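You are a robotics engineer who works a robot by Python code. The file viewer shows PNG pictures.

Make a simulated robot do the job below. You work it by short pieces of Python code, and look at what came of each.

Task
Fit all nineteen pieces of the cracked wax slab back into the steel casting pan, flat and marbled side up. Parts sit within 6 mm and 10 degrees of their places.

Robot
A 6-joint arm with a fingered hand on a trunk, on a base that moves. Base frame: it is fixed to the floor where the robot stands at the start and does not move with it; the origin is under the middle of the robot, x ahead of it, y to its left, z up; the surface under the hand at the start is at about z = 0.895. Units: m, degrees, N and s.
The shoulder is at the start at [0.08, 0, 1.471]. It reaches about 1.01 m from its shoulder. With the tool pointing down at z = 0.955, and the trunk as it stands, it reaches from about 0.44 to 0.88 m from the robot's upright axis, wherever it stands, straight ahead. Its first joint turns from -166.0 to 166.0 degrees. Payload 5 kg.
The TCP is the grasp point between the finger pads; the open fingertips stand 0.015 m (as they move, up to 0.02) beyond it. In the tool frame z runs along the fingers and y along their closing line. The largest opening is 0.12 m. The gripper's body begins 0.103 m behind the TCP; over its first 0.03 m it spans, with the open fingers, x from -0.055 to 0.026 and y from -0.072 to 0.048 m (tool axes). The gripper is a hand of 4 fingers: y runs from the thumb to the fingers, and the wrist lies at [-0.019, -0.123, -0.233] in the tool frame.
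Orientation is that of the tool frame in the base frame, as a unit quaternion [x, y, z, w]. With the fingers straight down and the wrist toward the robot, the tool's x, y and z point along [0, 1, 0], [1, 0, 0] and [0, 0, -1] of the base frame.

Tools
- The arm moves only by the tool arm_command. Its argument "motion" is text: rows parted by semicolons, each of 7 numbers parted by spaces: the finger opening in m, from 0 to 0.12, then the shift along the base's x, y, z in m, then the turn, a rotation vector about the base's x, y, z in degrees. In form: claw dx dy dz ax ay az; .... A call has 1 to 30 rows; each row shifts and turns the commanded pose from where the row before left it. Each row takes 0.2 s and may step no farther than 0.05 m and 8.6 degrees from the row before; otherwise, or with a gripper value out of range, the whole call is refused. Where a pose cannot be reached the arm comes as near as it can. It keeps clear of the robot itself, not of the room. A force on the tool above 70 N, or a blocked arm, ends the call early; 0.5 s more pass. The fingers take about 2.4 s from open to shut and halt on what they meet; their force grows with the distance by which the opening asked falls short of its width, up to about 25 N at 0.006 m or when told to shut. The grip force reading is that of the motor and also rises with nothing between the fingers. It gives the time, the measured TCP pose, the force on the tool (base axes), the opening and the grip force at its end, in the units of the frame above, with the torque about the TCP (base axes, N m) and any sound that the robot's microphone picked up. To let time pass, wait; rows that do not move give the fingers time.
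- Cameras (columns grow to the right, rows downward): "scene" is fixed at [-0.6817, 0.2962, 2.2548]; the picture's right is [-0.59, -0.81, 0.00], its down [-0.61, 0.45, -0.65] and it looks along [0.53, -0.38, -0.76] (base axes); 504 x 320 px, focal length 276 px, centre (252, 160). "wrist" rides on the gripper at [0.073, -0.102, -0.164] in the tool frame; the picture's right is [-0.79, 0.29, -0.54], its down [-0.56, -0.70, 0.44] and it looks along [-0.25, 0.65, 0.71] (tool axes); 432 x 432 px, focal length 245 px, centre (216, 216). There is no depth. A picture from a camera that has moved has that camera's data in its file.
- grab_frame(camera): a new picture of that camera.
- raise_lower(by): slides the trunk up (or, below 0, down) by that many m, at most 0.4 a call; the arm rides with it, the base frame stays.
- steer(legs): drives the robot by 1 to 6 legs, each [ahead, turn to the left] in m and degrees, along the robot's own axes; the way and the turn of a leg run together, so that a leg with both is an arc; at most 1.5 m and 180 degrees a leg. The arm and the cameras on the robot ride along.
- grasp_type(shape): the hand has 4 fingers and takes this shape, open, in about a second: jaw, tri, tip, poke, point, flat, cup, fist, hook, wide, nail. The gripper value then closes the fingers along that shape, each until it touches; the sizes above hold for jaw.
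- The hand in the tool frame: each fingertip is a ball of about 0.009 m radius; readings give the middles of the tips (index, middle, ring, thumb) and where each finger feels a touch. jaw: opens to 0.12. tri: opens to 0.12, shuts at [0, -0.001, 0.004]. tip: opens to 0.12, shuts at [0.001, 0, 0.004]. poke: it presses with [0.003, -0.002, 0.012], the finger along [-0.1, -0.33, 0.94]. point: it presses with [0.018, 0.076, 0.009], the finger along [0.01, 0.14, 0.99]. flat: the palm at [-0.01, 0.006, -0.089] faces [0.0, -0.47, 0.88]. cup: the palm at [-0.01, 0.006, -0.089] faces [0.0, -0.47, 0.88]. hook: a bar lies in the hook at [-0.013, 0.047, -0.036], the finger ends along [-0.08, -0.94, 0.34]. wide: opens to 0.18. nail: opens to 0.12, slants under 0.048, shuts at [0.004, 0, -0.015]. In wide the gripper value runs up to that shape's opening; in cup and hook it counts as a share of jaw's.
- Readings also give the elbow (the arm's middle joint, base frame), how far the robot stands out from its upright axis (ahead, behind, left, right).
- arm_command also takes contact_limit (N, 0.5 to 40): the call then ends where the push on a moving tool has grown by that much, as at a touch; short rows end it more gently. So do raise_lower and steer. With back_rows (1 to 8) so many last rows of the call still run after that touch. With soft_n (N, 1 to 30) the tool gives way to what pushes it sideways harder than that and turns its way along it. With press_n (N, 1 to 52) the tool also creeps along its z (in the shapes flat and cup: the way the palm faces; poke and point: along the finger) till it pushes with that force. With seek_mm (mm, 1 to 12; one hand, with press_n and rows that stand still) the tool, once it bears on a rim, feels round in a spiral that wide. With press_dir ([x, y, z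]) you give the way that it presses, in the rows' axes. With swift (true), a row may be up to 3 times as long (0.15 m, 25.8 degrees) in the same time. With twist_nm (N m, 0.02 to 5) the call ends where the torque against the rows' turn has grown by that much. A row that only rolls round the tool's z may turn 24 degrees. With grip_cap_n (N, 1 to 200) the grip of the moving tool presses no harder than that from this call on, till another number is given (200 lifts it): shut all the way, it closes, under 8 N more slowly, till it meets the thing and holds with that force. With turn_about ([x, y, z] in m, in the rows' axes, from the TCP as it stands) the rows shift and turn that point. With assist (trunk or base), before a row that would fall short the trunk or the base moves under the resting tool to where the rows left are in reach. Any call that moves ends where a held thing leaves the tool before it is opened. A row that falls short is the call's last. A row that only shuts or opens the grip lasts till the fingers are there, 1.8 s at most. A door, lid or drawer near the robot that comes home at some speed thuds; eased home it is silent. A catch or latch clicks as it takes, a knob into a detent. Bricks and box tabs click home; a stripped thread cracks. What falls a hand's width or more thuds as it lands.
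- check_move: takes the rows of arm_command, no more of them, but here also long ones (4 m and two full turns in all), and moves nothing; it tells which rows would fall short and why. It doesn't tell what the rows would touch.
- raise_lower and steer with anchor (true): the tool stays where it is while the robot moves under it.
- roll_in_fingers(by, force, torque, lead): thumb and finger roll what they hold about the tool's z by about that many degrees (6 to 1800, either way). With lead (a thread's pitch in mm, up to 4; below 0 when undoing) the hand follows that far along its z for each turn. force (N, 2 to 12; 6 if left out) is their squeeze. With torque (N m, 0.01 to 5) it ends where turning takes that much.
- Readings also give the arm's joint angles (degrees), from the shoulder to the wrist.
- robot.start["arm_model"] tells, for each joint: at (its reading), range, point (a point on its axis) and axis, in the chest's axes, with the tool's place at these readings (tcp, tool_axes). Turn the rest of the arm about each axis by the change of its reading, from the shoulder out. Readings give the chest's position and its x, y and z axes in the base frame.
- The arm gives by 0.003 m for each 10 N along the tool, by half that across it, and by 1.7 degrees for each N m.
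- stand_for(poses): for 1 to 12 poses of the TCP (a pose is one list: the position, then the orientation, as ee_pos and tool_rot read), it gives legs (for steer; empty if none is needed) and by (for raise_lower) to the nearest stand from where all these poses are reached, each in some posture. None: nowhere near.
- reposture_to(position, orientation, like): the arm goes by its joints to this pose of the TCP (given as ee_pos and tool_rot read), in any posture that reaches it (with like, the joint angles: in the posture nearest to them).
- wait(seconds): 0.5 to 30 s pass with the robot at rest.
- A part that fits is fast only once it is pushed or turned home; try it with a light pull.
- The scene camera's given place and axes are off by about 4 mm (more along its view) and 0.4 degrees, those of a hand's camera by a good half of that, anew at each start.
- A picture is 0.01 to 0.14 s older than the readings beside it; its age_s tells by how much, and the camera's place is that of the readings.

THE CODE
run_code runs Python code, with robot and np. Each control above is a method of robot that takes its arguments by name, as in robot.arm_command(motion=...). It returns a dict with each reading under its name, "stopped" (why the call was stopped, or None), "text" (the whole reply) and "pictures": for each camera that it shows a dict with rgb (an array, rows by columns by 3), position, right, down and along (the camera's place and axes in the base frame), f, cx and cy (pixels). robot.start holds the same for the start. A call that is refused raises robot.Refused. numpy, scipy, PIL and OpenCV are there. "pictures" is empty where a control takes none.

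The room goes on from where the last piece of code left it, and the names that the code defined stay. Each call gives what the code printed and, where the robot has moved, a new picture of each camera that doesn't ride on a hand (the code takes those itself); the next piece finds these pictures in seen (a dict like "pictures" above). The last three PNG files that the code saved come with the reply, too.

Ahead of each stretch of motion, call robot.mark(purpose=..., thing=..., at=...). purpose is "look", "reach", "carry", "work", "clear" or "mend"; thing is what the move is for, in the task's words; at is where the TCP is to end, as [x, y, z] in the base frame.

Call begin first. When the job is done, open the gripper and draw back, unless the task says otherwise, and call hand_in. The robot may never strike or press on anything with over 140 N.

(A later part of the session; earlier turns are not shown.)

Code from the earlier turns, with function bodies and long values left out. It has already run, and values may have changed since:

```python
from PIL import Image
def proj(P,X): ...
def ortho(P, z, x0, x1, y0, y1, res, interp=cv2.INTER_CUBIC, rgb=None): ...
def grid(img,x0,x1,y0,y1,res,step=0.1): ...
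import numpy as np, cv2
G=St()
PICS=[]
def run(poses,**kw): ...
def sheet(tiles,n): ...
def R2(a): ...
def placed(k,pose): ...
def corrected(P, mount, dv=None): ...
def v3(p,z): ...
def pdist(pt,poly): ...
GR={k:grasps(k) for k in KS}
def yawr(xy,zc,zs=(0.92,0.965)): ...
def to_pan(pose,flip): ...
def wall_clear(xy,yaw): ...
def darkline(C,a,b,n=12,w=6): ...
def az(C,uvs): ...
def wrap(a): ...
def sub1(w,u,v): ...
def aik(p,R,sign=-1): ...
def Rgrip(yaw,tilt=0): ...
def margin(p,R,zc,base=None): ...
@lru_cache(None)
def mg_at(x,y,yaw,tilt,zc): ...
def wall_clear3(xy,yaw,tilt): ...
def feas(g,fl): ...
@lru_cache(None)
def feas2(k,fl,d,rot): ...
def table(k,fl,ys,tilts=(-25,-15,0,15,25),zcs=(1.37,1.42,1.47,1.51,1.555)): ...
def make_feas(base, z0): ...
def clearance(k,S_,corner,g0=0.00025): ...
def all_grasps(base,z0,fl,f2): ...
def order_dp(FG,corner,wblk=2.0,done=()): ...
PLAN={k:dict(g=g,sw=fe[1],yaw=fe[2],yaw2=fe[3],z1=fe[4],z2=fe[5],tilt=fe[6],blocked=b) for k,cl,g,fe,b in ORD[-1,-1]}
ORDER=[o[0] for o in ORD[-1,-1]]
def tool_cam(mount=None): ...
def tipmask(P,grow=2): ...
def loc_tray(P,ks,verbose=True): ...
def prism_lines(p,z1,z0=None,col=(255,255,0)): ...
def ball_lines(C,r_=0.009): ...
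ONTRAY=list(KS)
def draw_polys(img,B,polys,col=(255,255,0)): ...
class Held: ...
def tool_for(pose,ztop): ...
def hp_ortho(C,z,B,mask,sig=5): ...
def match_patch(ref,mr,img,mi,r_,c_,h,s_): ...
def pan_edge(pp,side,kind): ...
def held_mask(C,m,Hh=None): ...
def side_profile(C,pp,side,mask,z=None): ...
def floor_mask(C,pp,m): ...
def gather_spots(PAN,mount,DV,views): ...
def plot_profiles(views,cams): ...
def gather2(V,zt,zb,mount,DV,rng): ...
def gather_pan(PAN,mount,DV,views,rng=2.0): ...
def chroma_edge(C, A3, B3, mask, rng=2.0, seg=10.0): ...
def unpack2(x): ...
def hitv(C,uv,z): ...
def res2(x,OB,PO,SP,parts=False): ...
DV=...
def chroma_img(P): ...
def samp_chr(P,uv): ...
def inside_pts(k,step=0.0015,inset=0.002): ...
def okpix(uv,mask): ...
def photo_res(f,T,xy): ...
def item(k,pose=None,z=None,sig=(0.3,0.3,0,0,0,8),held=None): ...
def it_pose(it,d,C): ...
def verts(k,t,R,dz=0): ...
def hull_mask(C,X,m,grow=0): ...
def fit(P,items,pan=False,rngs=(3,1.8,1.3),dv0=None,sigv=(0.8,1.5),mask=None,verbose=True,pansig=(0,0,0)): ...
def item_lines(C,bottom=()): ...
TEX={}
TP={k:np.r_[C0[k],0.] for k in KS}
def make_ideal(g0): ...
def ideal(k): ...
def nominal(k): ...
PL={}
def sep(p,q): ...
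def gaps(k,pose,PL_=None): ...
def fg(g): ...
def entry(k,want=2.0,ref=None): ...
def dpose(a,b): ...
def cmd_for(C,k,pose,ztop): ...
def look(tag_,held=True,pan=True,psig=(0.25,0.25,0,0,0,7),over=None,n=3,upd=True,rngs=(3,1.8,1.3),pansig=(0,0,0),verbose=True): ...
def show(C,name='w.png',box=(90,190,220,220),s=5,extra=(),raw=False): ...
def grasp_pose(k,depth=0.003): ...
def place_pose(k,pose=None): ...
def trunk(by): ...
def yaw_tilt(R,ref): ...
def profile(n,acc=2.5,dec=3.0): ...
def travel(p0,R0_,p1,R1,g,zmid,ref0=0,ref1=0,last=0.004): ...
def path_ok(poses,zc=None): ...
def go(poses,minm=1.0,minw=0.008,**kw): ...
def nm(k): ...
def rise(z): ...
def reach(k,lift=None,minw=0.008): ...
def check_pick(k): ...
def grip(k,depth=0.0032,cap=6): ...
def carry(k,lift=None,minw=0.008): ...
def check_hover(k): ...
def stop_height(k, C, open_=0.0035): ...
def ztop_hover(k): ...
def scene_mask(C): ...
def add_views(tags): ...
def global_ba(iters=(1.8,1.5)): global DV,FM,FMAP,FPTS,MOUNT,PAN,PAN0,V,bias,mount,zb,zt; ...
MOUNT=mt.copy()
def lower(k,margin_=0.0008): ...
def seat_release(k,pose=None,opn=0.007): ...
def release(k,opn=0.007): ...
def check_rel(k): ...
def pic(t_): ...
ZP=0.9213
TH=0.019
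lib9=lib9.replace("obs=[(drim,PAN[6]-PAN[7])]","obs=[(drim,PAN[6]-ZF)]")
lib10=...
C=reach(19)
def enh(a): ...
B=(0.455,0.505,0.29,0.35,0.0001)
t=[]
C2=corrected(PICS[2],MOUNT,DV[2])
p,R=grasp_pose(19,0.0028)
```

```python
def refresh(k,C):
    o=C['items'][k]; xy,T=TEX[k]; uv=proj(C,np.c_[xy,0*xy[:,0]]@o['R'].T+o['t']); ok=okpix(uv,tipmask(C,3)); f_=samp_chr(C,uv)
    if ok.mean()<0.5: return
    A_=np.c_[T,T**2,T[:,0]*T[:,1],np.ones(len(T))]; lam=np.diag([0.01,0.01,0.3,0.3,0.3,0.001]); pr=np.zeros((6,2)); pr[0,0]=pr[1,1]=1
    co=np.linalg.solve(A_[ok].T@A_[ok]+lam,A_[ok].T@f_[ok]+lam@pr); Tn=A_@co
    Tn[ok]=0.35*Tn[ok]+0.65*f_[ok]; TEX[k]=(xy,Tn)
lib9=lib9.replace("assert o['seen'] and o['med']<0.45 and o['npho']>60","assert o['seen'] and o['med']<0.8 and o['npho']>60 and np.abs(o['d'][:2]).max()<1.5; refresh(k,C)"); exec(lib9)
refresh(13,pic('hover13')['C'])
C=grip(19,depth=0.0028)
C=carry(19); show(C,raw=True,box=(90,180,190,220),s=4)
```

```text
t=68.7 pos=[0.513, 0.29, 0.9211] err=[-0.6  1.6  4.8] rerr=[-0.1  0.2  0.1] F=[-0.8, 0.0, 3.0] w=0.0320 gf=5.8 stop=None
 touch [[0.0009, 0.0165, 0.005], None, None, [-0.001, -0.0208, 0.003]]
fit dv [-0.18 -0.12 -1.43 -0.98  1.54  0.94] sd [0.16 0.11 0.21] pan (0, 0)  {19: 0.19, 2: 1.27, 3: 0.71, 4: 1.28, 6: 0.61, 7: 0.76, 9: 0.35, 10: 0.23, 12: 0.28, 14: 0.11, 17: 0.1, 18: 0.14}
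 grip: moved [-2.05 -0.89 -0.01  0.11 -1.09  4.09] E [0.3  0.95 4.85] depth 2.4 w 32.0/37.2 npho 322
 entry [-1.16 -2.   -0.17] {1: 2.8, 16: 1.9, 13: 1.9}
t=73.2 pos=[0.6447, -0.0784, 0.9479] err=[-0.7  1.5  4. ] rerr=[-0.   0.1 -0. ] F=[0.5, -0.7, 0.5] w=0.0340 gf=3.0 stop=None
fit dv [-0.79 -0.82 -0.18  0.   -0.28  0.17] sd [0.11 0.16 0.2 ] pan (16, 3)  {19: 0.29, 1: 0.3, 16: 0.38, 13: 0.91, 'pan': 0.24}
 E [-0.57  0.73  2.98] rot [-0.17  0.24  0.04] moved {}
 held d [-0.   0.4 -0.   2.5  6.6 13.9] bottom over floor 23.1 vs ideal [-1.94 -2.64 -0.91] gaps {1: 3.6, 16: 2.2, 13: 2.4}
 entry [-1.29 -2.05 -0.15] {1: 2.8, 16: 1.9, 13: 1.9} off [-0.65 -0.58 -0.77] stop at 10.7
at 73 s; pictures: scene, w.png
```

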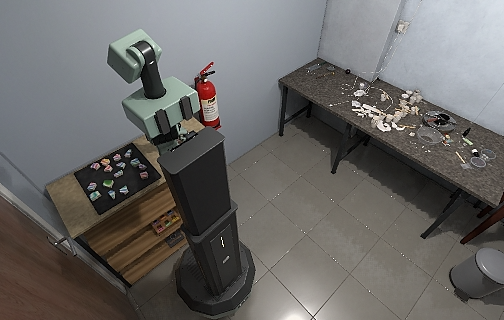

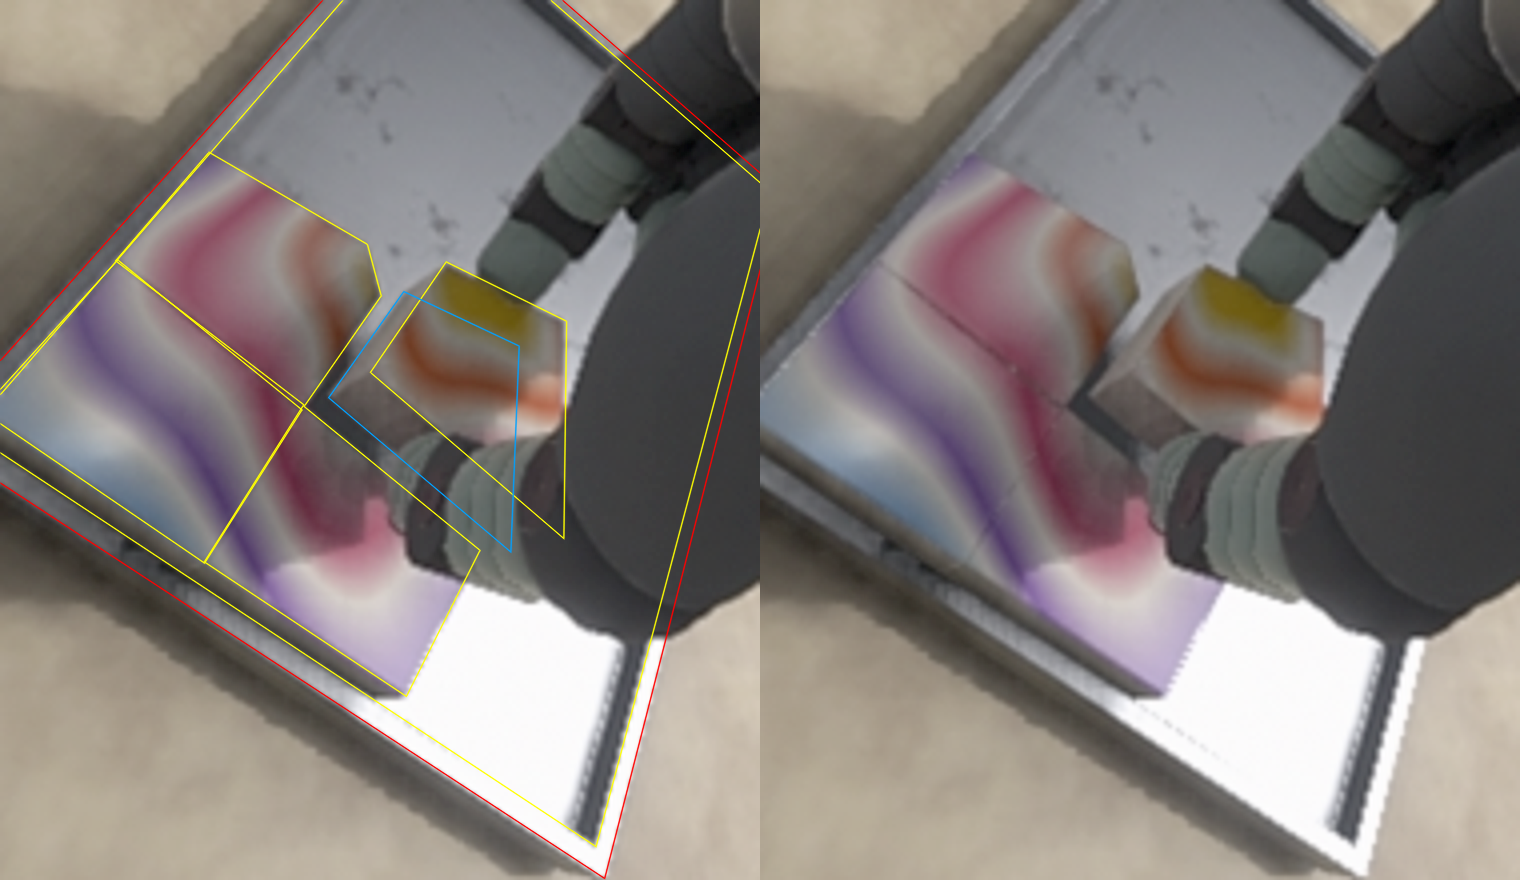

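```python
print(G.last['fingertips'],G.last.get('touch'))
k=19; o=C['items'][k]; h0=o['t'][2]-ZP
hh=[h0-0.0012,0.020,0.018,0.016,0.0142,0.013]+list(np.arange(0.0124,0.0094,-0.0005))
poses=[(*cmd_for(C,k,G.en,ZP+h),0.0) for h in hh]
Eb=G.E.copy()
r=run(poses,contact_limit=1.5); print(r.get('touch'))
C=look('in19')
if r['stopped']: G.p[2]=C['ee'][2]-Eb[2]; C['cmdp']=G.p.copy(); G.E=C['ee']-G.p
print('stop',stop_height(19,C))
show(C,raw=True,box=(90,180,190,220),s=4)
```

```text
[[0.0018, 0.0247, 0.0052], [-0.0112, -0.0039, -0.0634], [-0.0332, -0.0068, -0.0729], [0.0002, -0.0281, 0.0029]] [[0.0006, 0.0171, 0.0047], None, None, [-0.0012, -0.0205, 0.0029]]
t=75.4 pos=[0.6466, -0.0781, 0.9375] err=[0.5 1.1 6.8] rerr=[-0.   0.2  0.3] F=[-0.9, 0.6, 0.1] w=0.0318 gf=3.4 stop=stopped in row 8: the force on the tool changed by as much as was asked; the commanded pose now lies on the row's line, as far along as the tool got
[[-0.0001, 0.0177, 0.0049], None, None, [0.0001, -0.0222, 0.0057]]
fit dv [-0.43 -0.01 -1.22  0.32  0.01 -0.52] sd [0.1  0.17 0.18] pan (16, 4)  {19: 0.35, 1: 0.28, 16: 0.43, 13: 0.9, 'pan': 0.25}
 E [-0.31  1.09  6.76] rot [-0.09  0.16  0.12] moved {}
 held d [ 0.   0.2 -0.  -1.9  4.6  5. ] bottom over floor 13.7 vs ideal [-1.07 -1.48  0.43] gaps {1: 1.9, 16: 1.2, 13: 1.6}
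stop 0.011388949787270689
at 75 s; pictures: scene, w.png
```

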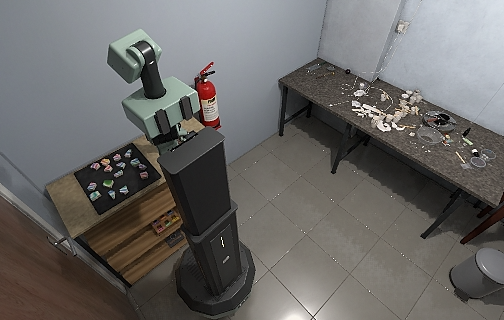

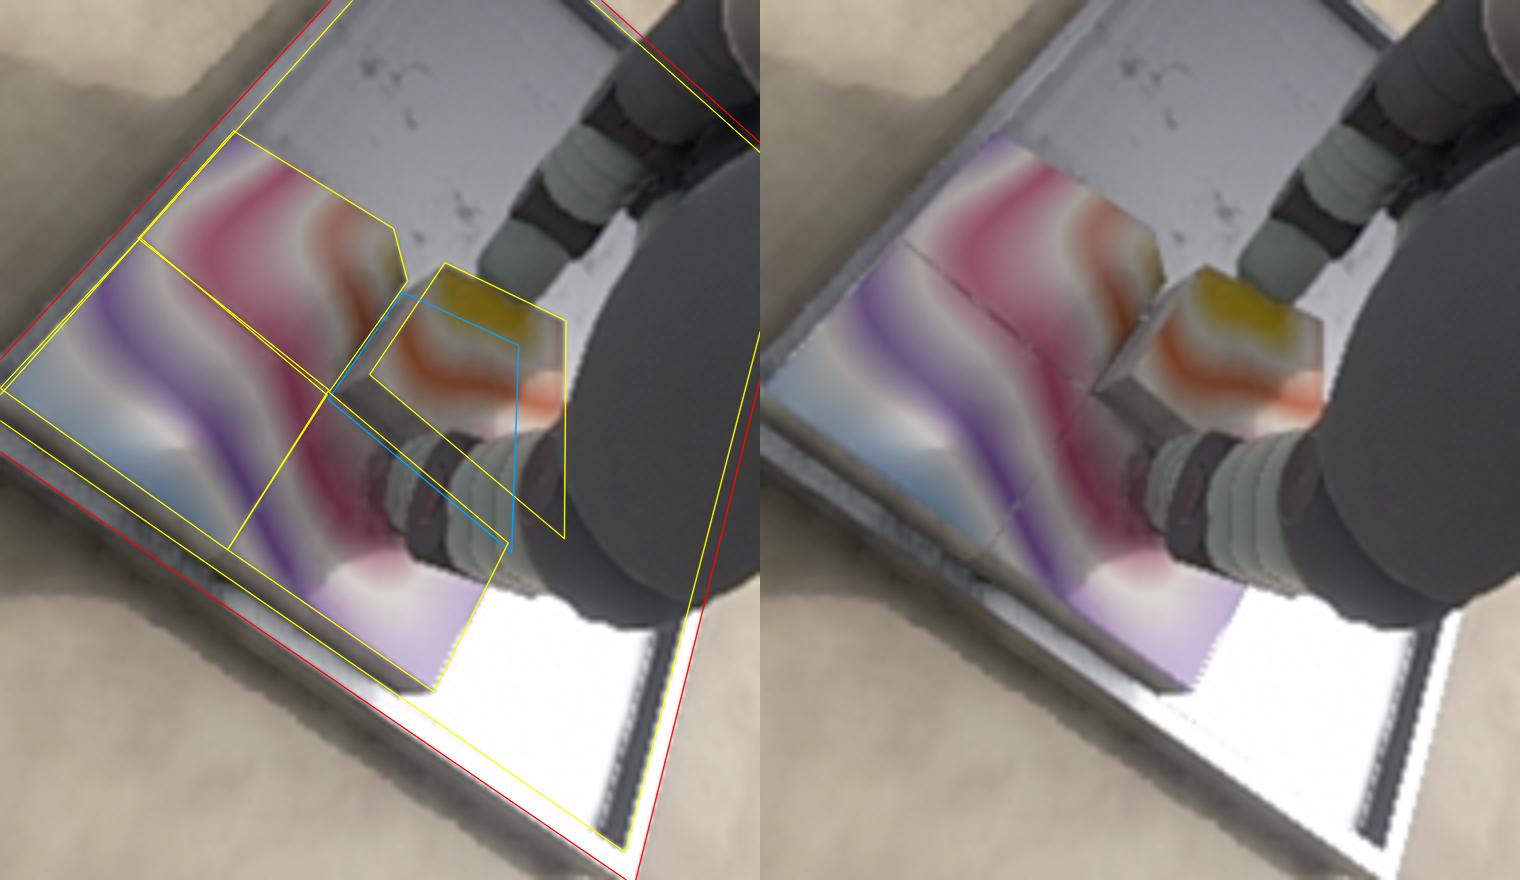

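```python
lib9=lib9.replace("for tp,sg,rad in zip(tips,(1,-1),(0.009,0.0102)):","for tp,sg,rad,rz in zip(tips,(1,-1),(0.009,0.0105),(0.0092,0.0126)):").replace("h+np.sqrt(rad*rad-d*d)-cz","h+rz*np.sqrt(1-d*d/rad/rad)-cz"); exec(lib9)
print(stop_height(19,C))
C=seat_release(19)
o=C['items'][19]; d=dpose(o['pose'],ideal(19)); print(G.last['fingertips'],G.last.get('touch'))
if np.abs(d[:2]).max()<0.7 and abs(d[2])<1.0: C=release(19)
show(C,raw=True,box=(90,180,190,220),s=4)
```

```text
0.013788949787270691
t=76.2 pos=[0.6461, -0.0755, 0.9387] err=[-1.   2.2  3.6] rerr=[-0.   0.2  0.3] F=[0.1, 0.3, 0.1] w=0.0326 gf=2.8 stop=None
 mean F [-0.09, 0.0, -0.61]
fit dv [ 0.86 -1.26 -0.21 -0.36 -0.52 -0.59] sd [0.1  0.15 0.18] pan (17, 3)  {19: 0.31, 1: 0.27, 16: 0.48, 13: 0.88, 'pan': 0.17}
 E [-0.27  0.88  2.87] rot [-0.15  0.16  0.18] moved {}
 held d [ -0.3   0.1  -0.   -0.3  -4.9 -21.3] bottom over floor 14.3 vs ideal [-0.4  -0.17  2.01] gaps {1: 1.5, 16: -0.6, 13: 0.5}
[[0.0018, 0.0247, 0.0052], [-0.0109, -0.0039, -0.0629], [-0.033, -0.0076, -0.0719], [-0.0015, -0.0276, 0.0034]] [[0.0003, 0.017, 0.0051], None, None, [-0.002, -0.0205, 0.0042]]
at 76 s; pictures: scene, w.png
```

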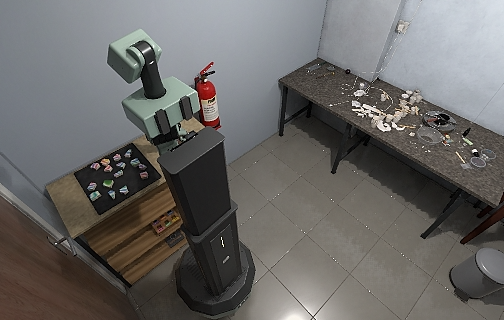

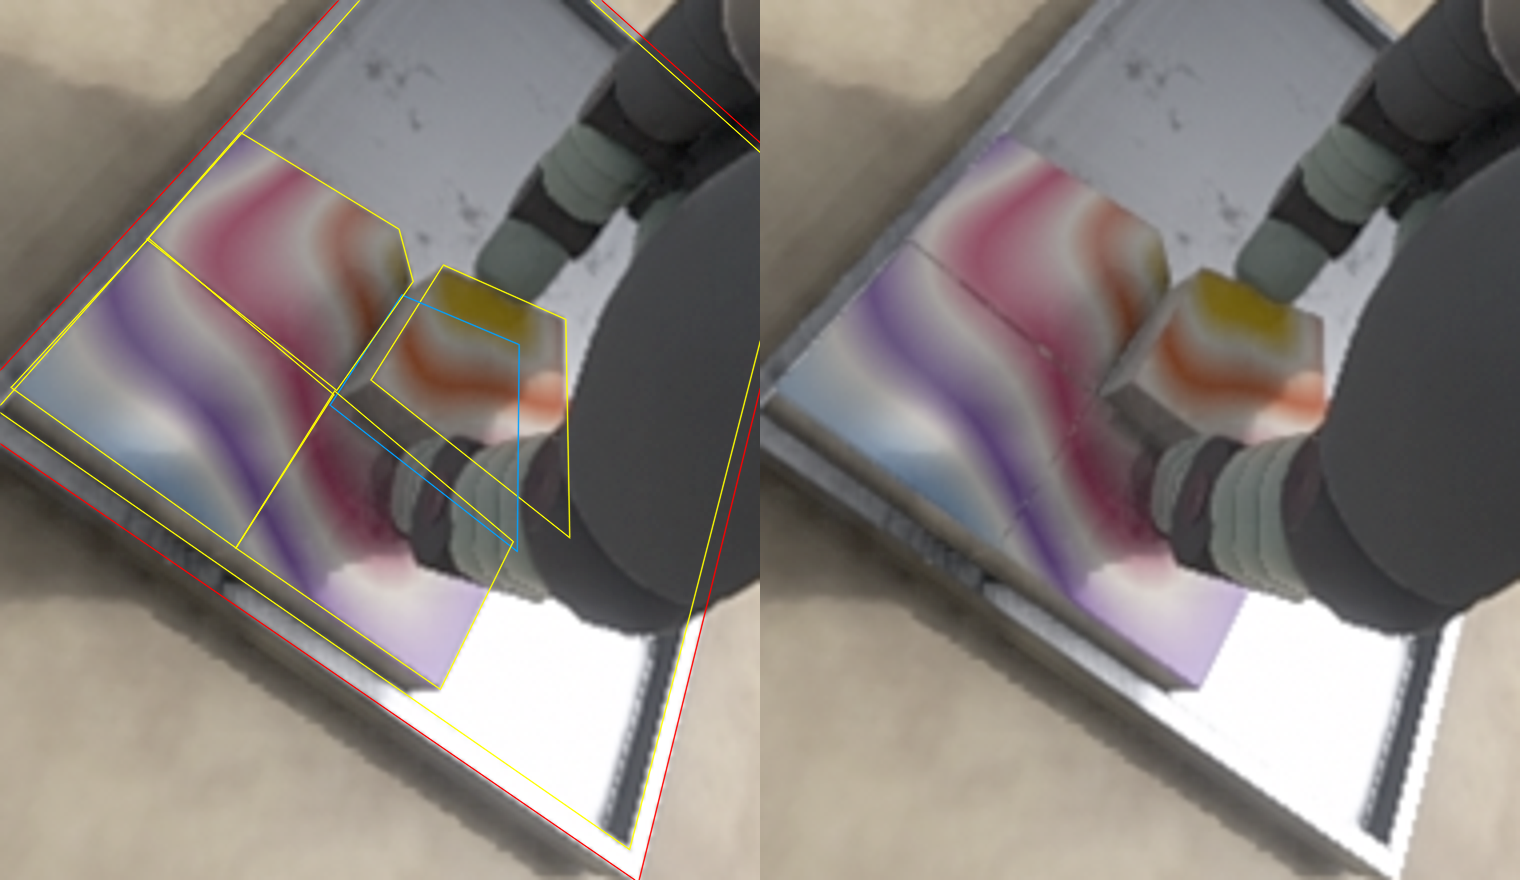

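```python
C=seat_release(19)
o=C['items'][19]; d=dpose(o['pose'],ideal(19)); print(G.last['fingertips'],G.last.get('touch'))
if np.abs(d[:2]).max()<0.9 and abs(d[2])<1.5: C=release(19)
show(C,raw=True,box=(90,180,190,220),s=4)
```

```text
t=77.1 pos=[0.6479, -0.0754, 0.9378] err=[0.5 2.2 2.7] rerr=[0.  0.  0.3] F=[0.2, 0.1, -0.2] w=0.0332 gf=3.1 stop=None
 mean F [0.33, -0.26, -0.75]
fit dv [ 0.34 -0.64 -1.49 -0.33 -0.9   0.5 ] sd [0.1  0.15 0.19] pan (16, 4)  {19: 0.33, 1: 0.27, 16: 0.49, 13: 0.96, 'pan': 0.13}
 E [-0.01  1.29  2.6 ] rot [-0.22  0.27  0.28] moved {}
 held d [ -0.5   0.4  -0.    3.8 -20.7 -13.9] bottom over floor 14.0 vs ideal [ 0.19  0.14 -0.32] gaps {1: 0.6, 16: -0.4, 13: 0.1}
[[0.0018, 0.0247, 0.0052], [-0.0109, -0.0039, -0.0629], [-0.033, -0.0076, -0.0719], [-0.0015, -0.0276, 0.0034]] [[-0.0002, 0.0167, 0.0053], None, None, [-0.0014, -0.0205, 0.0048]]
t=78.5 pos=[0.648, -0.0755, 0.9379] err=[0.6 2.1 2.8] rerr=[0.1 0.  0.3] F=[-0.1, -0.1, 0.4] w=0.0390 gf=0.1 stop=None
 6dof [-0.4 -1.  -0.4 14.2  0.9 18.8] med 0.33 npho 407
fit dv [ 0.42 -0.55 -1.4  -0.18 -0.46  0.19] sd [0.1  0.15 0.18] pan (16, 4)  {1: 0.29, 16: 0.42, 13: 0.93, 19: 0.37, 'pan': 0.22}
 E [0.13 1.29 2.77] rot [-0.2   0.3   0.29] moved {19: [-0.2, -0.72, 0.93]}
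 laid 19 vs ideal [-0.01 -0.58  0.6 ] {1: 1.2, 16: 0.6, 13: 0.4}
at 79 s; pictures: scene, w.png
```

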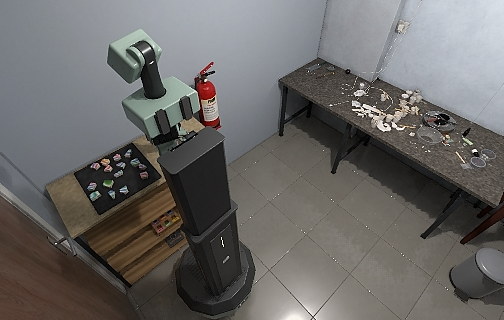

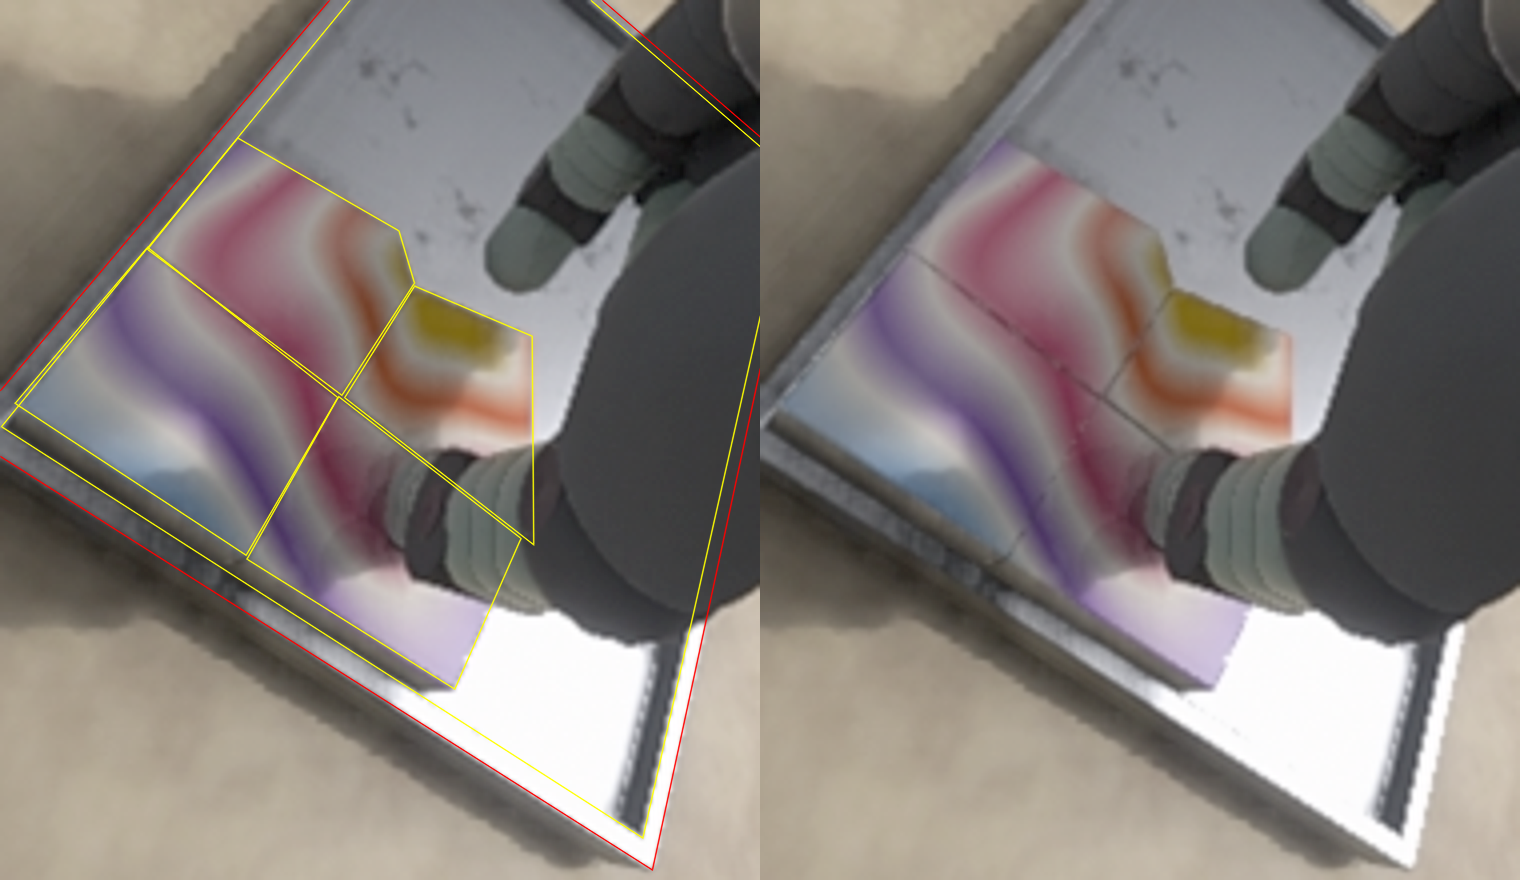

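```python
import io,contextlib
def quiet(fn,*a,**kw):
    buf=io.StringIO()
    try:
        with contextlib.redirect_stdout(buf): out=fn(*a,**kw)
    except BaseException:
        print(buf.getvalue()); raise
    for l in buf.getvalue().splitlines():
        if l.startswith('t='): print(l.split(' pos')[0],'F'+l.split(' F')[1][:90])
        elif l.startswith('fit'): print('  fit',l.split('sd')[1].split('{')[0],'med max',max(eval('{'+l.split('{')[1]).values()))
        else: print(l)
    return out
def fetch(k,depth=0.0028,cap=5,**kw):
    quiet(reach,k,**kw); quiet(grip,k,depth,cap); return quiet(carry,k)
def lay(k):
    C=G.C; o=C['items'][k]; assert o['med']<0.7 and o['npho']>100 and min(gaps(k,G.en).values())>0.0012
    C=quiet(lower,k); assert not G.last['stopped'],'stopped'
    C=quiet(seat_release,k); d=dpose(C['items'][k]['pose'],ideal(k))
    if np.abs(d[:2]).max()<0.9 and abs(d[2])<1.5: C=quiet(release,k)
    else: print('NOT RELEASED')
    return C
C=fetch(15); show(C,box=(90,180,190,220),s=4)
```

```text
t=81.9 F=[-0.2, 0.8, -0.4] w=0.0462 gf=0.0 stop=None
  fit  [0.12 0.09 0.19] pan (0, 0)   med max 0.53
 E [0.13 1.42 3.04] rot [-0.01  0.12  0.11] moved {}
 target True 0.26 518 [-0.06 -0.05  0.    0.    0.    1.2 ]
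t=84.3 F=[0.4, -0.7, 0.0] w=0.0376 gf=5.1 stop=None
 touch [[0.0014, 0.0207, 0.0051], None, None, [0.0, -0.0195, 0.0034]]
  fit  [0.13 0.08 0.18] pan (0, 0)   med max 0.58
 grip: moved [ 0.7  -0.44  0.01  1.14 -1.01 -2.29] E [0.01 1.13 2.69] depth 3.2 w 37.6/40.6 npho 383
 entry [-1.36 -2.67  0.01] {13: 1.9, 'far': 1.9}
t=88.2 F=[0.3, -0.1, 0.0] w=0.0364 gf=4.9 stop=None
  fit  [0.08 0.09 0.14] pan (10, 20)   med max 0.51
 E [0.15 1.75 2.99] rot [-0.01 -0.16 -0.04] moved {1: [-0.33, 0.06, -0.19]}
 held d [-0.2 -0.3  0.1 -0.6 11.4 -3.6] bottom over floor 25.2 vs ideal [-1.52 -2.27  0.18] gaps {13: 1.5, 'far': 2.0}
 entry [-1.36 -2.7   0.01] {13: 1.9, 'far': 1.9} off [-0.16  0.43  0.17] stop at 1.4
at 88 s; pictures: scene, w.png
```

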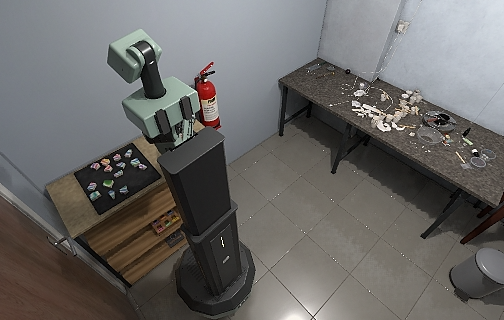

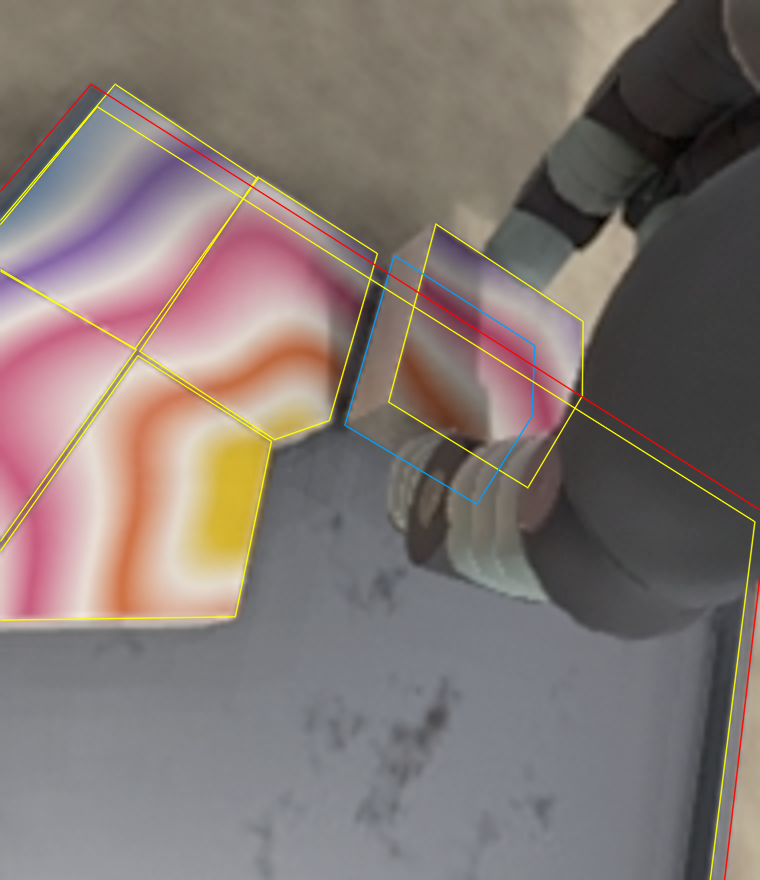

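```python
C=lay(15); show(C,'s.png',box=(90,180,190,220),s=3)
assert 15 in PL and np.abs(dpose(PL[15],ideal(15))).max()<1.6
C=fetch(10); show(C,box=(90,180,190,220),s=3)
```

```text
t=90.5 F=[-0.6, 0.4, -0.2] w=0.0364 gf=5.2 stop=None
  fit  [0.06 0.08 0.13] pan (10, 16)   med max 0.55
 E [0.56 1.25 3.59] rot [-0.07 -0.15 -0.1 ] moved {}
 held d [ 0.1 -0.3  0.1  0.4  0.1  1.2] bottom over floor 2.7 vs ideal [-0.96 -3.09 -0.15] gaps {13: 2.4, 'far': 1.6}
 wanted height 2.2 off [ 0.41 -0.39 -0.16]
t=91.8 F=[-0.7, -0.8, 0.3] w=0.0364 gf=4.7 stop=None
 mean F [0.15, -0.22, -0.54]
  fit  [0.06 0.08 0.13] pan (13, 15)   med max 0.51
 E [0.46 1.49 2.92] rot [-0.03 -0.2  -0.07] moved {}
 held d [ 0.  -0.3  0.1  0.2  1.   1.9] bottom over floor 1.3 vs ideal [-0.14  0.2  -0.16] gaps {13: -0.3, 'far': 0.3}
t=93.3 F=[-0.1, -0.8, -0.6] w=0.0422 gf=0.1 stop=None
 6dof [ -0.1  -0.3   0.2  -2.8 -11.3  -0.7] med 0.16 npho 456
  fit  [0.06 0.08 0.12] pan (13, 15)   med max 0.5
 E [0.41 1.38 2.97] rot [-0.02 -0.18 -0.07] moved {15: [-0.0, -0.36, -0.08]}
 laid 15 vs ideal [-0.15 -0.16 -0.24] {13: 0.1, 'far': 0.4}
t=97.4 F=[0.1, 0.0, 0.3] w=0.0285 gf=0.1 stop=None
  fit  [0.08 0.08 0.08] pan (0, 0)   med max 0.81
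 E [0.14 1.82 3.26] rot [ 0.14 -0.13  0.38] moved {}
 target True 0.19 147 [-0.13 -0.04  0.    0.    0.   -3.64]
t=99.6 F=[-0.5, 0.3, 0.5] w=0.0137 gf=5.0 stop=None
 touch [[0.0014, 0.0107, 0.0051], None, None, [0.0004, -0.0074, 0.0041]]
  fit  [0.07 0.07 0.07] pan (0, 0)   med max 0.73
 grip: moved [ 1.13  0.21  0.   -0.37 -0.11 31.1 ] E [0.03 1.54 2.5 ] depth 3.6 w 13.7/18.6 npho 113
 entry [-1.2  -2.46 -0.19] {15: 1.9, 'far': 1.9}
t=103.7 F=[-0.4, -0.1, -0.3] w=0.0127 gf=5.6 stop=None
  fit  [0.08 0.1  0.16] pan (7, 19)   med max 0.45
 E [-0.16  1.04  3.47] rot [0.22 0.15 0.13] moved {}
 held d [-0.2 -0.2  0.1  0.8  2.8 -3.8] bottom over floor 25.8 vs ideal [-1.54 -3.12  0.16] gaps {15: 2.4, 'far': 2.2}
 entry [-1.22 -2.39 -0.19] {15: 1.9, 'far': 1.9} off [-0.32 -0.73  0.36] stop at 1.0
at 104 s; pictures: scene, s.png, w.png
```

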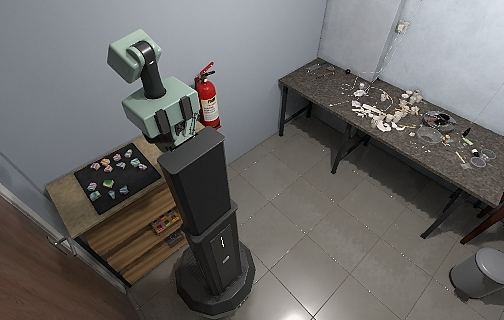

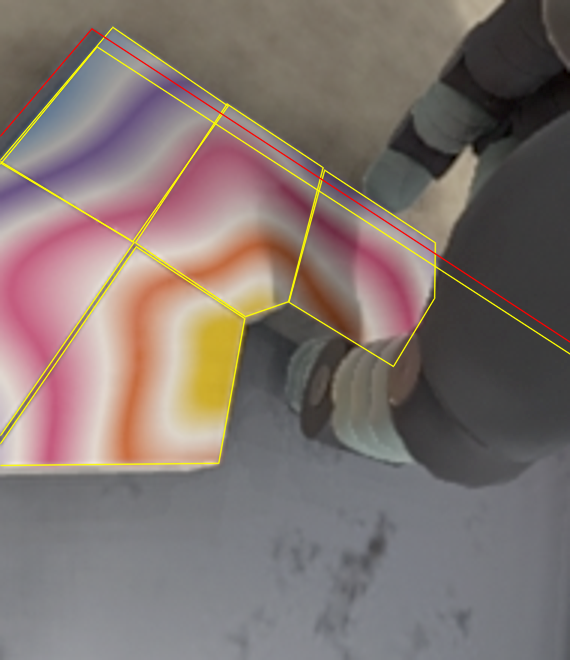

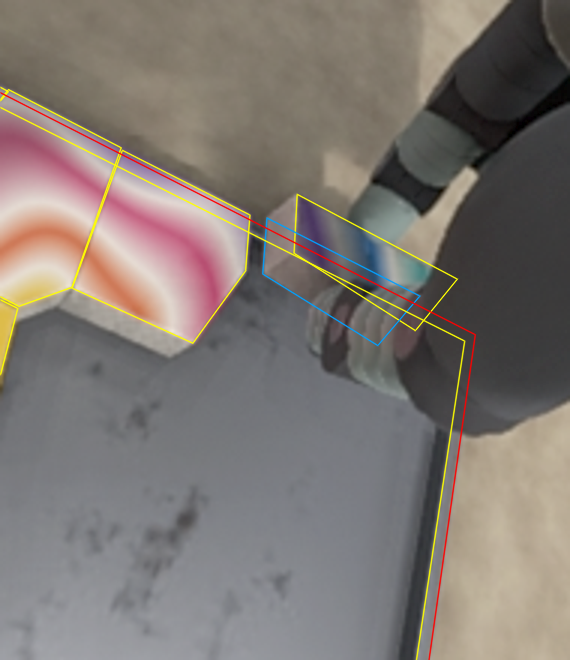

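```python
def lay(k,clr=0.0012):
    C=G.C; o=C['items'][k]; assert o['med']<0.7 and o['npho']>70 and min(gaps(k,G.en).values())>clr
    C=quiet(lower,k); assert not G.last['stopped'],'stopped'
    C=quiet(seat_release,k); d=dpose(C['items'][k]['pose'],ideal(k))
    if np.abs(d[:2]).max()<0.9 and abs(d[2])<1.5: C=quiet(release,k)
    else: print('NOT RELEASED')
    return C
C=lay(10); show(C,'s.png',box=(90,180,190,220),s=3)
def options(k,done,tilts=(0,10,-10,20,-20),zs=(1.37,1.42,1.47,1.495,1.515,1.535,1.555),top=6):
    seen_={}; out=[]
    for g in GR[k]:
        if g['cost']>5: continue
        key=(g['a'],g['b'],int(round(g['dir']/4)))
        if key not in seen_ or g['cost']<seen_[key]['cost']: seen_[key]=g
    rot=np.degrees(ideal(k)[2]-TP[k][2]); ip_=ideal(k)
    for g in seen_.values():
        d=(g['ca']-g['cb'])/np.linalg.norm(g['ca']-g['cb']); mid=(g['ca']+g['cb'])/2
        pc=min([pdist(TP[k][:2]+R2(TP[k][2])@c,placed(j,TP[j])) for j in ONTRAY if j!=k and j not in done for c in (g['ca']+0.005*d,g['cb']-0.005*d)]+[0.1])
        if pc<0.012: continue
        for sw in (0,1):
            y=wrap(g['dir']+np.degrees(TP[k][2])+180*sw-20)+20; y2=wrap(y+rot+30)-30
            if abs(y-20)>150 or abs(y2+30)>160: continue
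            ci,ct=(g['ca'],g['cb']) if sw==0 else (g['cb'],g['ca'])
            bl=[[j for j in done if pdist(ip_[:2]+R2(ip_[2])@c,placed(j,ideal(j)))<0.0105] for c in (ci,ct)]
            for tilt in tilts:
                wc=wall_clear3(TP[k][:2]+mid,y,tilt)
                if wc<0.004: continue
                a=[min(margin(v3(TP[k][:2]+mid,z),Rgrip(y,tilt),zc) for z in (0.92,0.95)) for zc in zs]; b=[min(margin(v3(ip_[:2]+R2(ip_[2])@mid,z),Rgrip(y2,tilt),zc) for z in (0.925,0.957)) for zc in zs]
                if max(a)>2.5 and max(b)>2.5:
                    both=max(min(u,v) for u,v in zip(a,b))>3
                    out.append((g['cost']+abs(tilt)/15+0.7*(not both)+(2.5 if bl[1] else 1.8 if bl[0] else 0)+max(0,0.014-wc)*200,g,sw,y,y2,tilt,a,b,bl,wc,pc))
    out.sort(key=lambda x:x[0]); res=[]; cnt={}
    for o in out:
        key=(o[1]['a'],o[1]['b'],o[2]); cnt[key]=cnt.get(key,0)+1
        if cnt[key]<=2: res.append(o)
    for i,(c,g,sw,y,y2,tilt,a,b,bl,wc,pc) in enumerate(res[:top]):
        print(k,i,'c%.1f'%c,(g['a'],g['b']),'an%d off%.0f mg%.0f'%(g['an'],g['off']*1e3,g['mg']*1e3),'%d->%d t%d'%(y,y2,tilt),[int(max(v,-9)) for v in a],[int(max(v,-9)) for v in b],'idx/thumb over',bl,'wall %.0f nb %.0f'%(wc*1e3,pc*1e3))
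    return res
def choose(k,o): PLAN[k]=dict(g=o[1],sw=o[2],yaw=o[3],yaw2=o[4],tilt=o[5],blocked=bool(o[8][0] or o[8][1]))
OPT={}
for i,k in enumerate(ORDER):
    if k not in PL: OPT[k]=options(k,ORDER[:i],top=3)
```

```text
t=105.9 F=[0.0, 1.1, 0.7] w=0.0128 gf=5.3 stop=None
  fit  [0.06 0.1  0.14] pan (7, 16)   med max 0.48
 E [0.67 1.55 3.46] rot [0.12 0.06 0.13] moved {}
 held d [-0.  -0.2  0.1  0.5  1.1 -7.2] bottom over floor 1.9 vs ideal [-0.37 -1.77  0.36] gaps {15: 1.7, 'far': 0.7}
 wanted height 1.8 off [0.85 0.62 0.55]
t=106.8 F=[-0.2, -1.2, 3.0] w=0.0128 gf=5.3 stop=None
 mean F [-0.06, -1.16, 2.19]
  fit  [0.06 0.1  0.14] pan (7, 16)   med max 0.49
 E [-0.01  1.14  3.41] rot [ 0.11 -0.07  0.08] moved {}
 held d [-0.  -0.2  0.1  0.6  1.7 -6.1] bottom over floor 1.6 vs ideal [-0.61 -0.44  0.24] gaps {15: 0.4, 'far': 0.8}
t=108.1 F=[0.4, -0.4, 0.1] w=0.0206 gf=0.0 stop=None
 6dof [-0.6 -0.  -0.3 -2.4 -0.8 -8.7] med 0.15 npho 177
  fit  [0.06 0.09 0.14] pan (7, 16)   med max 0.48
 E [-0.35  1.74  2.24] rot [0.16 0.08 0.11] moved {10: [-0.75, 0.07, -0.51]}
 laid 10 vs ideal [-1.36 -0.37 -0.27] {15: -0.0, 'far': 1.7}
3 0 c3.8 (3, 6) an13 off0 mg14 -57->99 t0 [16, 12, -9, -9, -9, -9, -9] [-9, -9, -2, 1, 5, -9, -9] idx/thumb over [[19], []] wall 29 nb 13
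3 1 c4.0 (3, 6) an14 off0 mg13 -58->99 t0 [16, 11, -9, -9, -9, -9, -9] [-9, -9, -2, 1, 5, -9, -9] idx/thumb over [[19], []] wall 27 nb 13
3 2 c5.1 (3, 6) an13 off0 mg14 122->-80 t-20 [14, 6, -9, -9, -9, -9, -9] [0, 4, 10, 13, 15, 18, 20] idx/thumb over [[], [19]] wall 23 nb 13
9 0 c3.1 (0, 2) an9 off0 mg9 -38->93 t-10 [4, 10, 16, 13, 9, -9, -9] [-4, 0, 7, 10, -9, -9, -9] idx/thumb over [[15, 3], []] wall 152 nb 28
9 1 c3.1 (0, 2) an9 off0 mg9 141->-86 t0 [6, -9, -9, -9, -9, -9, -9] [9, 14, 20, 24, 26, 29, 28] idx/thumb over [[], [15, 3]] wall 58 nb 28
9 2 c3.1 (0, 2) an9 off0 mg9 -37->93 t-10 [5, 10, 16, 14, 10, -9, -9] [-5, 0, 7, 9, -9, -9, -9] idx/thumb over [[15, 3], []] wall 152 nb 27
14 0 c0.4 (1, 4) an7 off0 mg15 -86->1 t0 [-9, -9, -1, 3, -9, -9, -9] [14, 27, 34, 32, 30, 29, 27] idx/thumb over [[], []] wall 181 nb 39
14 1 c0.5 (1, 4) an8 off0 mg12 -81->6 t0 [-9, -8, -1, 3, 7, -9, -9] [16, 28, 33, 31, 29, 27, 25] idx/thumb over [[], []] wall 189 nb 37
14 2 c3.3 (0, 3) an2 off2 mg8 12->100 t-20 [10, 20, 26, 29, 32, 30, 28] [-1, 4, -9, -9, -9, -9, -9] idx/thumb over [[10, 9], []] wall 234 nb 63
2 0 c3.9 (0, 3) an3 off0 mg15 34->-91 t-20 [26, 27, 23, 21, 18, 15, 11] [-1, 3, 8, 11, 14, 16, 18] idx/thumb over [[], [3]] wall 14 nb 43
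2 1 c3.9 (0, 3) an2 off0 mg15 35->-90 t-20 [26, 28, 23, 21, 18, 15, 11] [-1, 3, 8, 11, 14, 17, 19] idx/thumb over [[], [3]] wall 14 nb 43
2 2 c4.5 (2, 4) an9 off0 mg10 -45->-171 t20 [27, 26, 21, 18, 15, 11, -9] [-9, -9, -4, 0, 2, 3, -9] idx/thumb over [[], [9]] wall 22 nb 77
8 0 c2.2 (0, 2) an7 off0 mg13 -82->7 t0 [-8, -3, 2, 5, 7, 10, 13] [10, 23, 30, 34, 34, 32, 30] idx/thumb over [[14], []] wall 117 nb 38
8 1 c2.4 (0, 2) an9 off0 mg14 -81->8 t0 [-8, -2, 2, 5, 8, 11, 13] [11, 23, 30, 33, 33, 32, 30] idx/thumb over [[14], []] wall 120 nb 39
8 2 c4.6 (0, 2) an14 off0 mg13 102->-167 t10 [-6, -1, 5, 8, 11, 11, -9] [-9, -8, -1, 3, -9, -9, -9] idx/thumb over [[], [14]] wall 91 nb 41
18 0 c0.1 (1, 3) an4 off0 mg12 12->-94 t0 [-6, 7, 22, 30, 36, 42, 46] [3, 9, 15, 18, 20, 23, 26] idx/thumb over [[], []] wall 319 nb 42
18 1 c0.2 (1, 3) an5 off0 mg12 14->-92 t0 [-6, 7, 22, 30, 36, 42, 46] [4, 9, 16, 19, 21, 24, 27] idx/thumb over [[], []] wall 318 nb 41
18 2 c2.2 (2, 4) an6 off1 mg7 78->-28 t0 [-3, 10, 19, 23, 26, 28, 31] [0, 12, 26, 33, 39, 42, 40] idx/thumb over [[8], []] wall 307 nb 19
4 0 c2.5 (1, 4) an1 off0 mg12 22->92 t0 [17, 29, 32, 30, 28, 26, 24] [-9, -9, -5, -2, 0, 4, 7] idx/thumb over [[], [18]] wall 37 nb 33
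4 1 c2.6 (1, 4) an3 off0 mg11 21->91 t0 [17, 29, 32, 30, 28, 26, 24] [-9, -9, -5, -1, 0, 4, 7] idx/thumb over [[], [18]] wall 37 nb 33
4 2 c3.0 (0, 3) an12 off0 mg9 -38->30 t0 [19, 25, 26, 24, 22, 19, 16] [5, 11, 17, 21, 23, 26, 28] idx/thumb over [[3], []] wall 46 nb 36
6 0 c1.9 (0, 3) an2 off0 mg10 39->30 t0 [13, 25, 34, 33, 31, 29, 27] [3, 11, 17, 21, 23, 26, 29] idx/thumb over [[19], []] wall 82 nb 31
6 1 c1.9 (0, 3) an4 off0 mg11 37->28 t0 [13, 25, 35, 33, 31, 29, 27] [3, 12, 18, 22, 24, 27, 30] idx/thumb over [[19], []] wall 82 nb 33
6 2 c3.3 (2, 4) an5 off1 mg5 -24->-33 t0 [17, 25, 31, 29, 27, 25, 23] [-3, 10, 24, 31, 37, 43, 44] idx/thumb over [[19, 3, 4], []] wall 86 nb 53
5 0 c0.6 (0, 2) an9 off0 mg24 47->-88 t0 [19, 31, 30, 28, 26, 24, 21] [-4, 1, 7, 11, 13, 16, 18] idx/thumb over [[], []] wall 46 nb 86
5 1 c0.6 (0, 2) an9 off0 mg23 45->-90 t0 [19, 31, 30, 28, 26, 24, 22] [-4, 1, 7, 10, 12, 15, 18] idx/thumb over [[], []] wall 46 nb 86
5 2 c4.3 (1, 3) an5 off1 mg8 141->5 t-20 [3, -9, -9, -9, -9, -9, -9] [-6, 7, 22, 30, 36, 42, 47] idx/thumb over [[16], []] wall 13 nb 47
7 0 c2.5 (1, 3) an2 off0 mg10 126->83 t-10 [0, 4, 10, 14, 13, 8, -9] [-9, -8, -2, 0, 2, 5, 7] idx/thumb over [[5], []] wall 77 nb 96
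7 1 c2.5 (1, 3) an2 off0 mg10 -53->-96 t0 [5, 10, 16, 19, 22, 25, 24] [-5, 0, 6, 9, 11, 14, 16] idx/thumb over [[], [5]] wall 131 nb 96
7 2 c2.5 (1, 3) an2 off0 mg10 126->83 t0 [-2, 3, 7, -9, -9, -9, -9] [-9, -9, -6, -3, -1, 1, 4] idx/thumb over [[5], []] wall 42 nb 96
11 0 c2.8 (1, 3) an5 off1 mg8 23->-88 t0 [-3, 9, 23, 31, 37, 42, 44] [0, 6, 12, 16, 18, 21, 24] idx/thumb over [[], [7]] wall 219 nb 100
11 1 c3.1 (1, 3) an8 off1 mg8 21->-90 t0 [-4, 9, 23, 31, 36, 42, 44] [0, 5, 11, 15, 17, 20, 23] idx/thumb over [[], [7]] wall 220 nb 100
11 2 c3.2 (0, 2) an10 off1 mg8 130->18 t-10 [-9, -9, -6, -3, 0, 1, 4] [-2, 10, 24, 31, 34, 37, 40] idx/thumb over [[6], []] wall 175 nb 100
17 0 c5.4 (2, 4) an18 off5 mg7 -60->27 t0 [-9, -9, -3, 0, 2, 4, 7] [4, 10, 16, 19, 22, 25, 27] idx/thumb over [[4], []] wall 282 nb 37
17 1 c6.0 (2, 4) an18 off5 mg7 -60->27 t10 [-8, -3, 2, 5, 7, 10, 12] [0, 6, 12, 15, 17, 20, 22] idx/thumb over [[4], []] wall 299 nb 37
17 2 c7.1 (0, 3) an16 off6 mg4 12->100 t0 [-3, 9, 23, 31, 37, 41, 44] [-9, -9, -9, -7, -3, 0, 3] idx/thumb over [[11], [18]] wall 297 nb 27
12 0 c1.8 (2, 4) an2 off0 mg14 55->10 t0 [3, 16, 29, 36, 39, 38, 36] [7, 18, 25, 28, 31, 34, 33] idx/thumb over [[8], []] wall 192 nb 100
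12 1 c2.0 (2, 4) an5 off0 mg13 58->13 t0 [4, 16, 30, 37, 39, 37, 36] [8, 18, 24, 27, 30, 33, 32] idx/thumb over [[8], []] wall 192 nb 100
12 2 c2.3 (0, 3) an8 off0 mg19 135->90 t0 [-6, 0, 5, 8, 12, 12, 6] [-9, -8, -1, 3, 3, -9, -9] idx/thumb over [[18], []] wall 110 nb 100
at 108 s; pictures: scene, s.png
```

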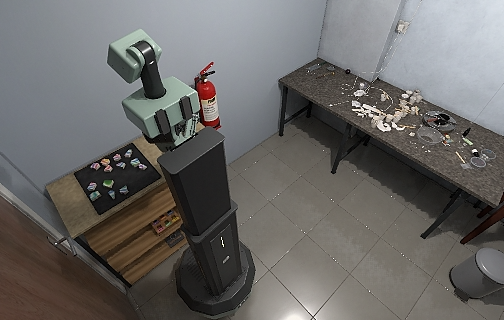

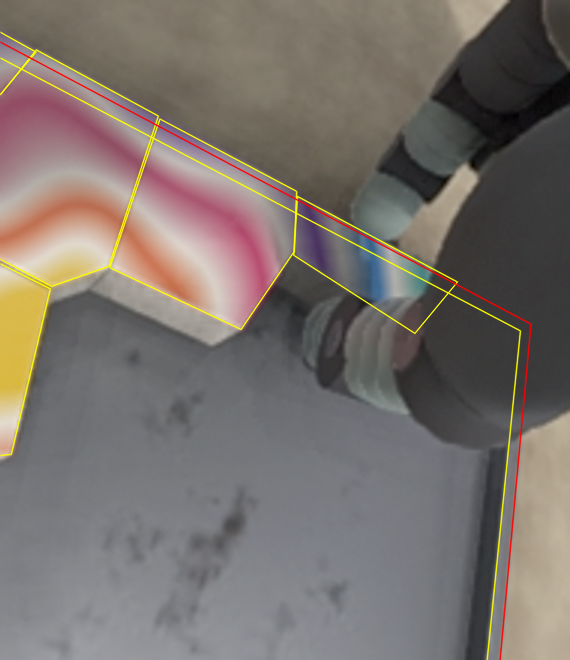

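```python
lib9=lib9.replace("(0.0092,0.0126)","(0.0098,0.0128)"); exec(lib9)
def zc_now(): return G.last['chest position'][2]
def reach_t(k,zc,opn=0.0075,minw=0.008):
    # reach with the trunk ending at zc
    by=zc-zc_now(); p,R=grasp_pose(k); g=PLAN[k]['g']['w']+opn
    robot.mark(purpose='reach',thing=nm(k),at=p.round(3).tolist())
    if by<0:
        pre=rise(ZP+0.022); p0=pre[-1][0] if pre else G.p; p1=p+[0,0,0.036-by]-G.E
        ps=travel(p0,G.R,p1,R,g,0.965-G.E[2],G.yref,PLAN[k]['yaw'])[:-3]; n=len(ps); s_=profile(n)[0]
        ps=[(v3(a,p0[2]+(p1[2]-p0[2])*(0.5*f+0.5*np.sin((i+1)/n*np.pi/2))),b,c) for i,((a,b,c),f) in enumerate(zip(ps,s_))]
        go(pre+ps,minw=minw); trunk(by)
        go([(G.p-[0,0,d],R,g) for d in (0.006,0.0105,0.012)],minw=minw)
    else:
        trunk(by); pre=rise(ZP+0.022); p0=pre[-1][0] if pre else G.p
        go(pre+travel(p0,G.R,p+[0,0,0.024]-G.E,R,g,max(0.965-G.E[2],(p0[2]+0.945)/2),G.yref,PLAN[k]['yaw']),minw=minw)
    G.yref=PLAN[k]['yaw']
    return check_pick(k)
choose(3,OPT[3][0])
C=quiet(reach_t,3,1.42,opn=0.0045); print(G.last['joint angles'],G.last['elbow'],G.last['fingertips'])
p,R=grasp_pose(3,0.0028); tp=[p+R@np.array(t) for t in np.array(G.last['fingertips'])[[0,3]]]
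print([{j:round(pdist(t[:2],placed(j,TP[j]))*1e3,1) for j in (2,3,4,6)} for t in tp])
show(C,box=(110,190,190,200),s=4,extra=ball_lines(C))
```

```text
t=112.2 F=[1.2, 0.7, 0.1] w=0.0426 gf=0.1 stop=None
trunk [0.0661, 0.1049, 1.4206] t=114.4 pos=[0.8144, 0.3855, 0.9574] err=[-1.1  2.8  3.1] rerr=[ 0.  -0.1  0.1] F=[-0.1, -0.2, -0.1] w=0.0426 gf=0.1 stop=None
t=115.2 F=[-0.1, 0.6, 0.3] w=0.0426 gf=0.1 stop=None
  fit  [0.09 0.11 0.21] pan (0, 0)   med max 0.51
 E [-0.11  1.31  4.02] rot [ 0.02 -0.12  0.08] moved {}
 target True 0.51 490 [ 0.18 -0.24  0.    0.    0.    6.92]
[-21.6, 52.4, 0.0, 40.1, -37.0, -91.0, 87.4] [0.4402, 0.3039, 1.2047] [[-0.0004, 0.0312, 0.0048], [-0.0113, -0.0038, -0.056], [-0.0332, -0.0078, -0.0663], [-0.0001, -0.0325, 0.0037]]
[{2: 64.3, 3: 11.4, 4: 33.6, 6: 65.5}, {2: 13.3, 3: 11.6, 4: 80.0, 6: 41.3}]
at 115 s; pictures: scene, w.png
```

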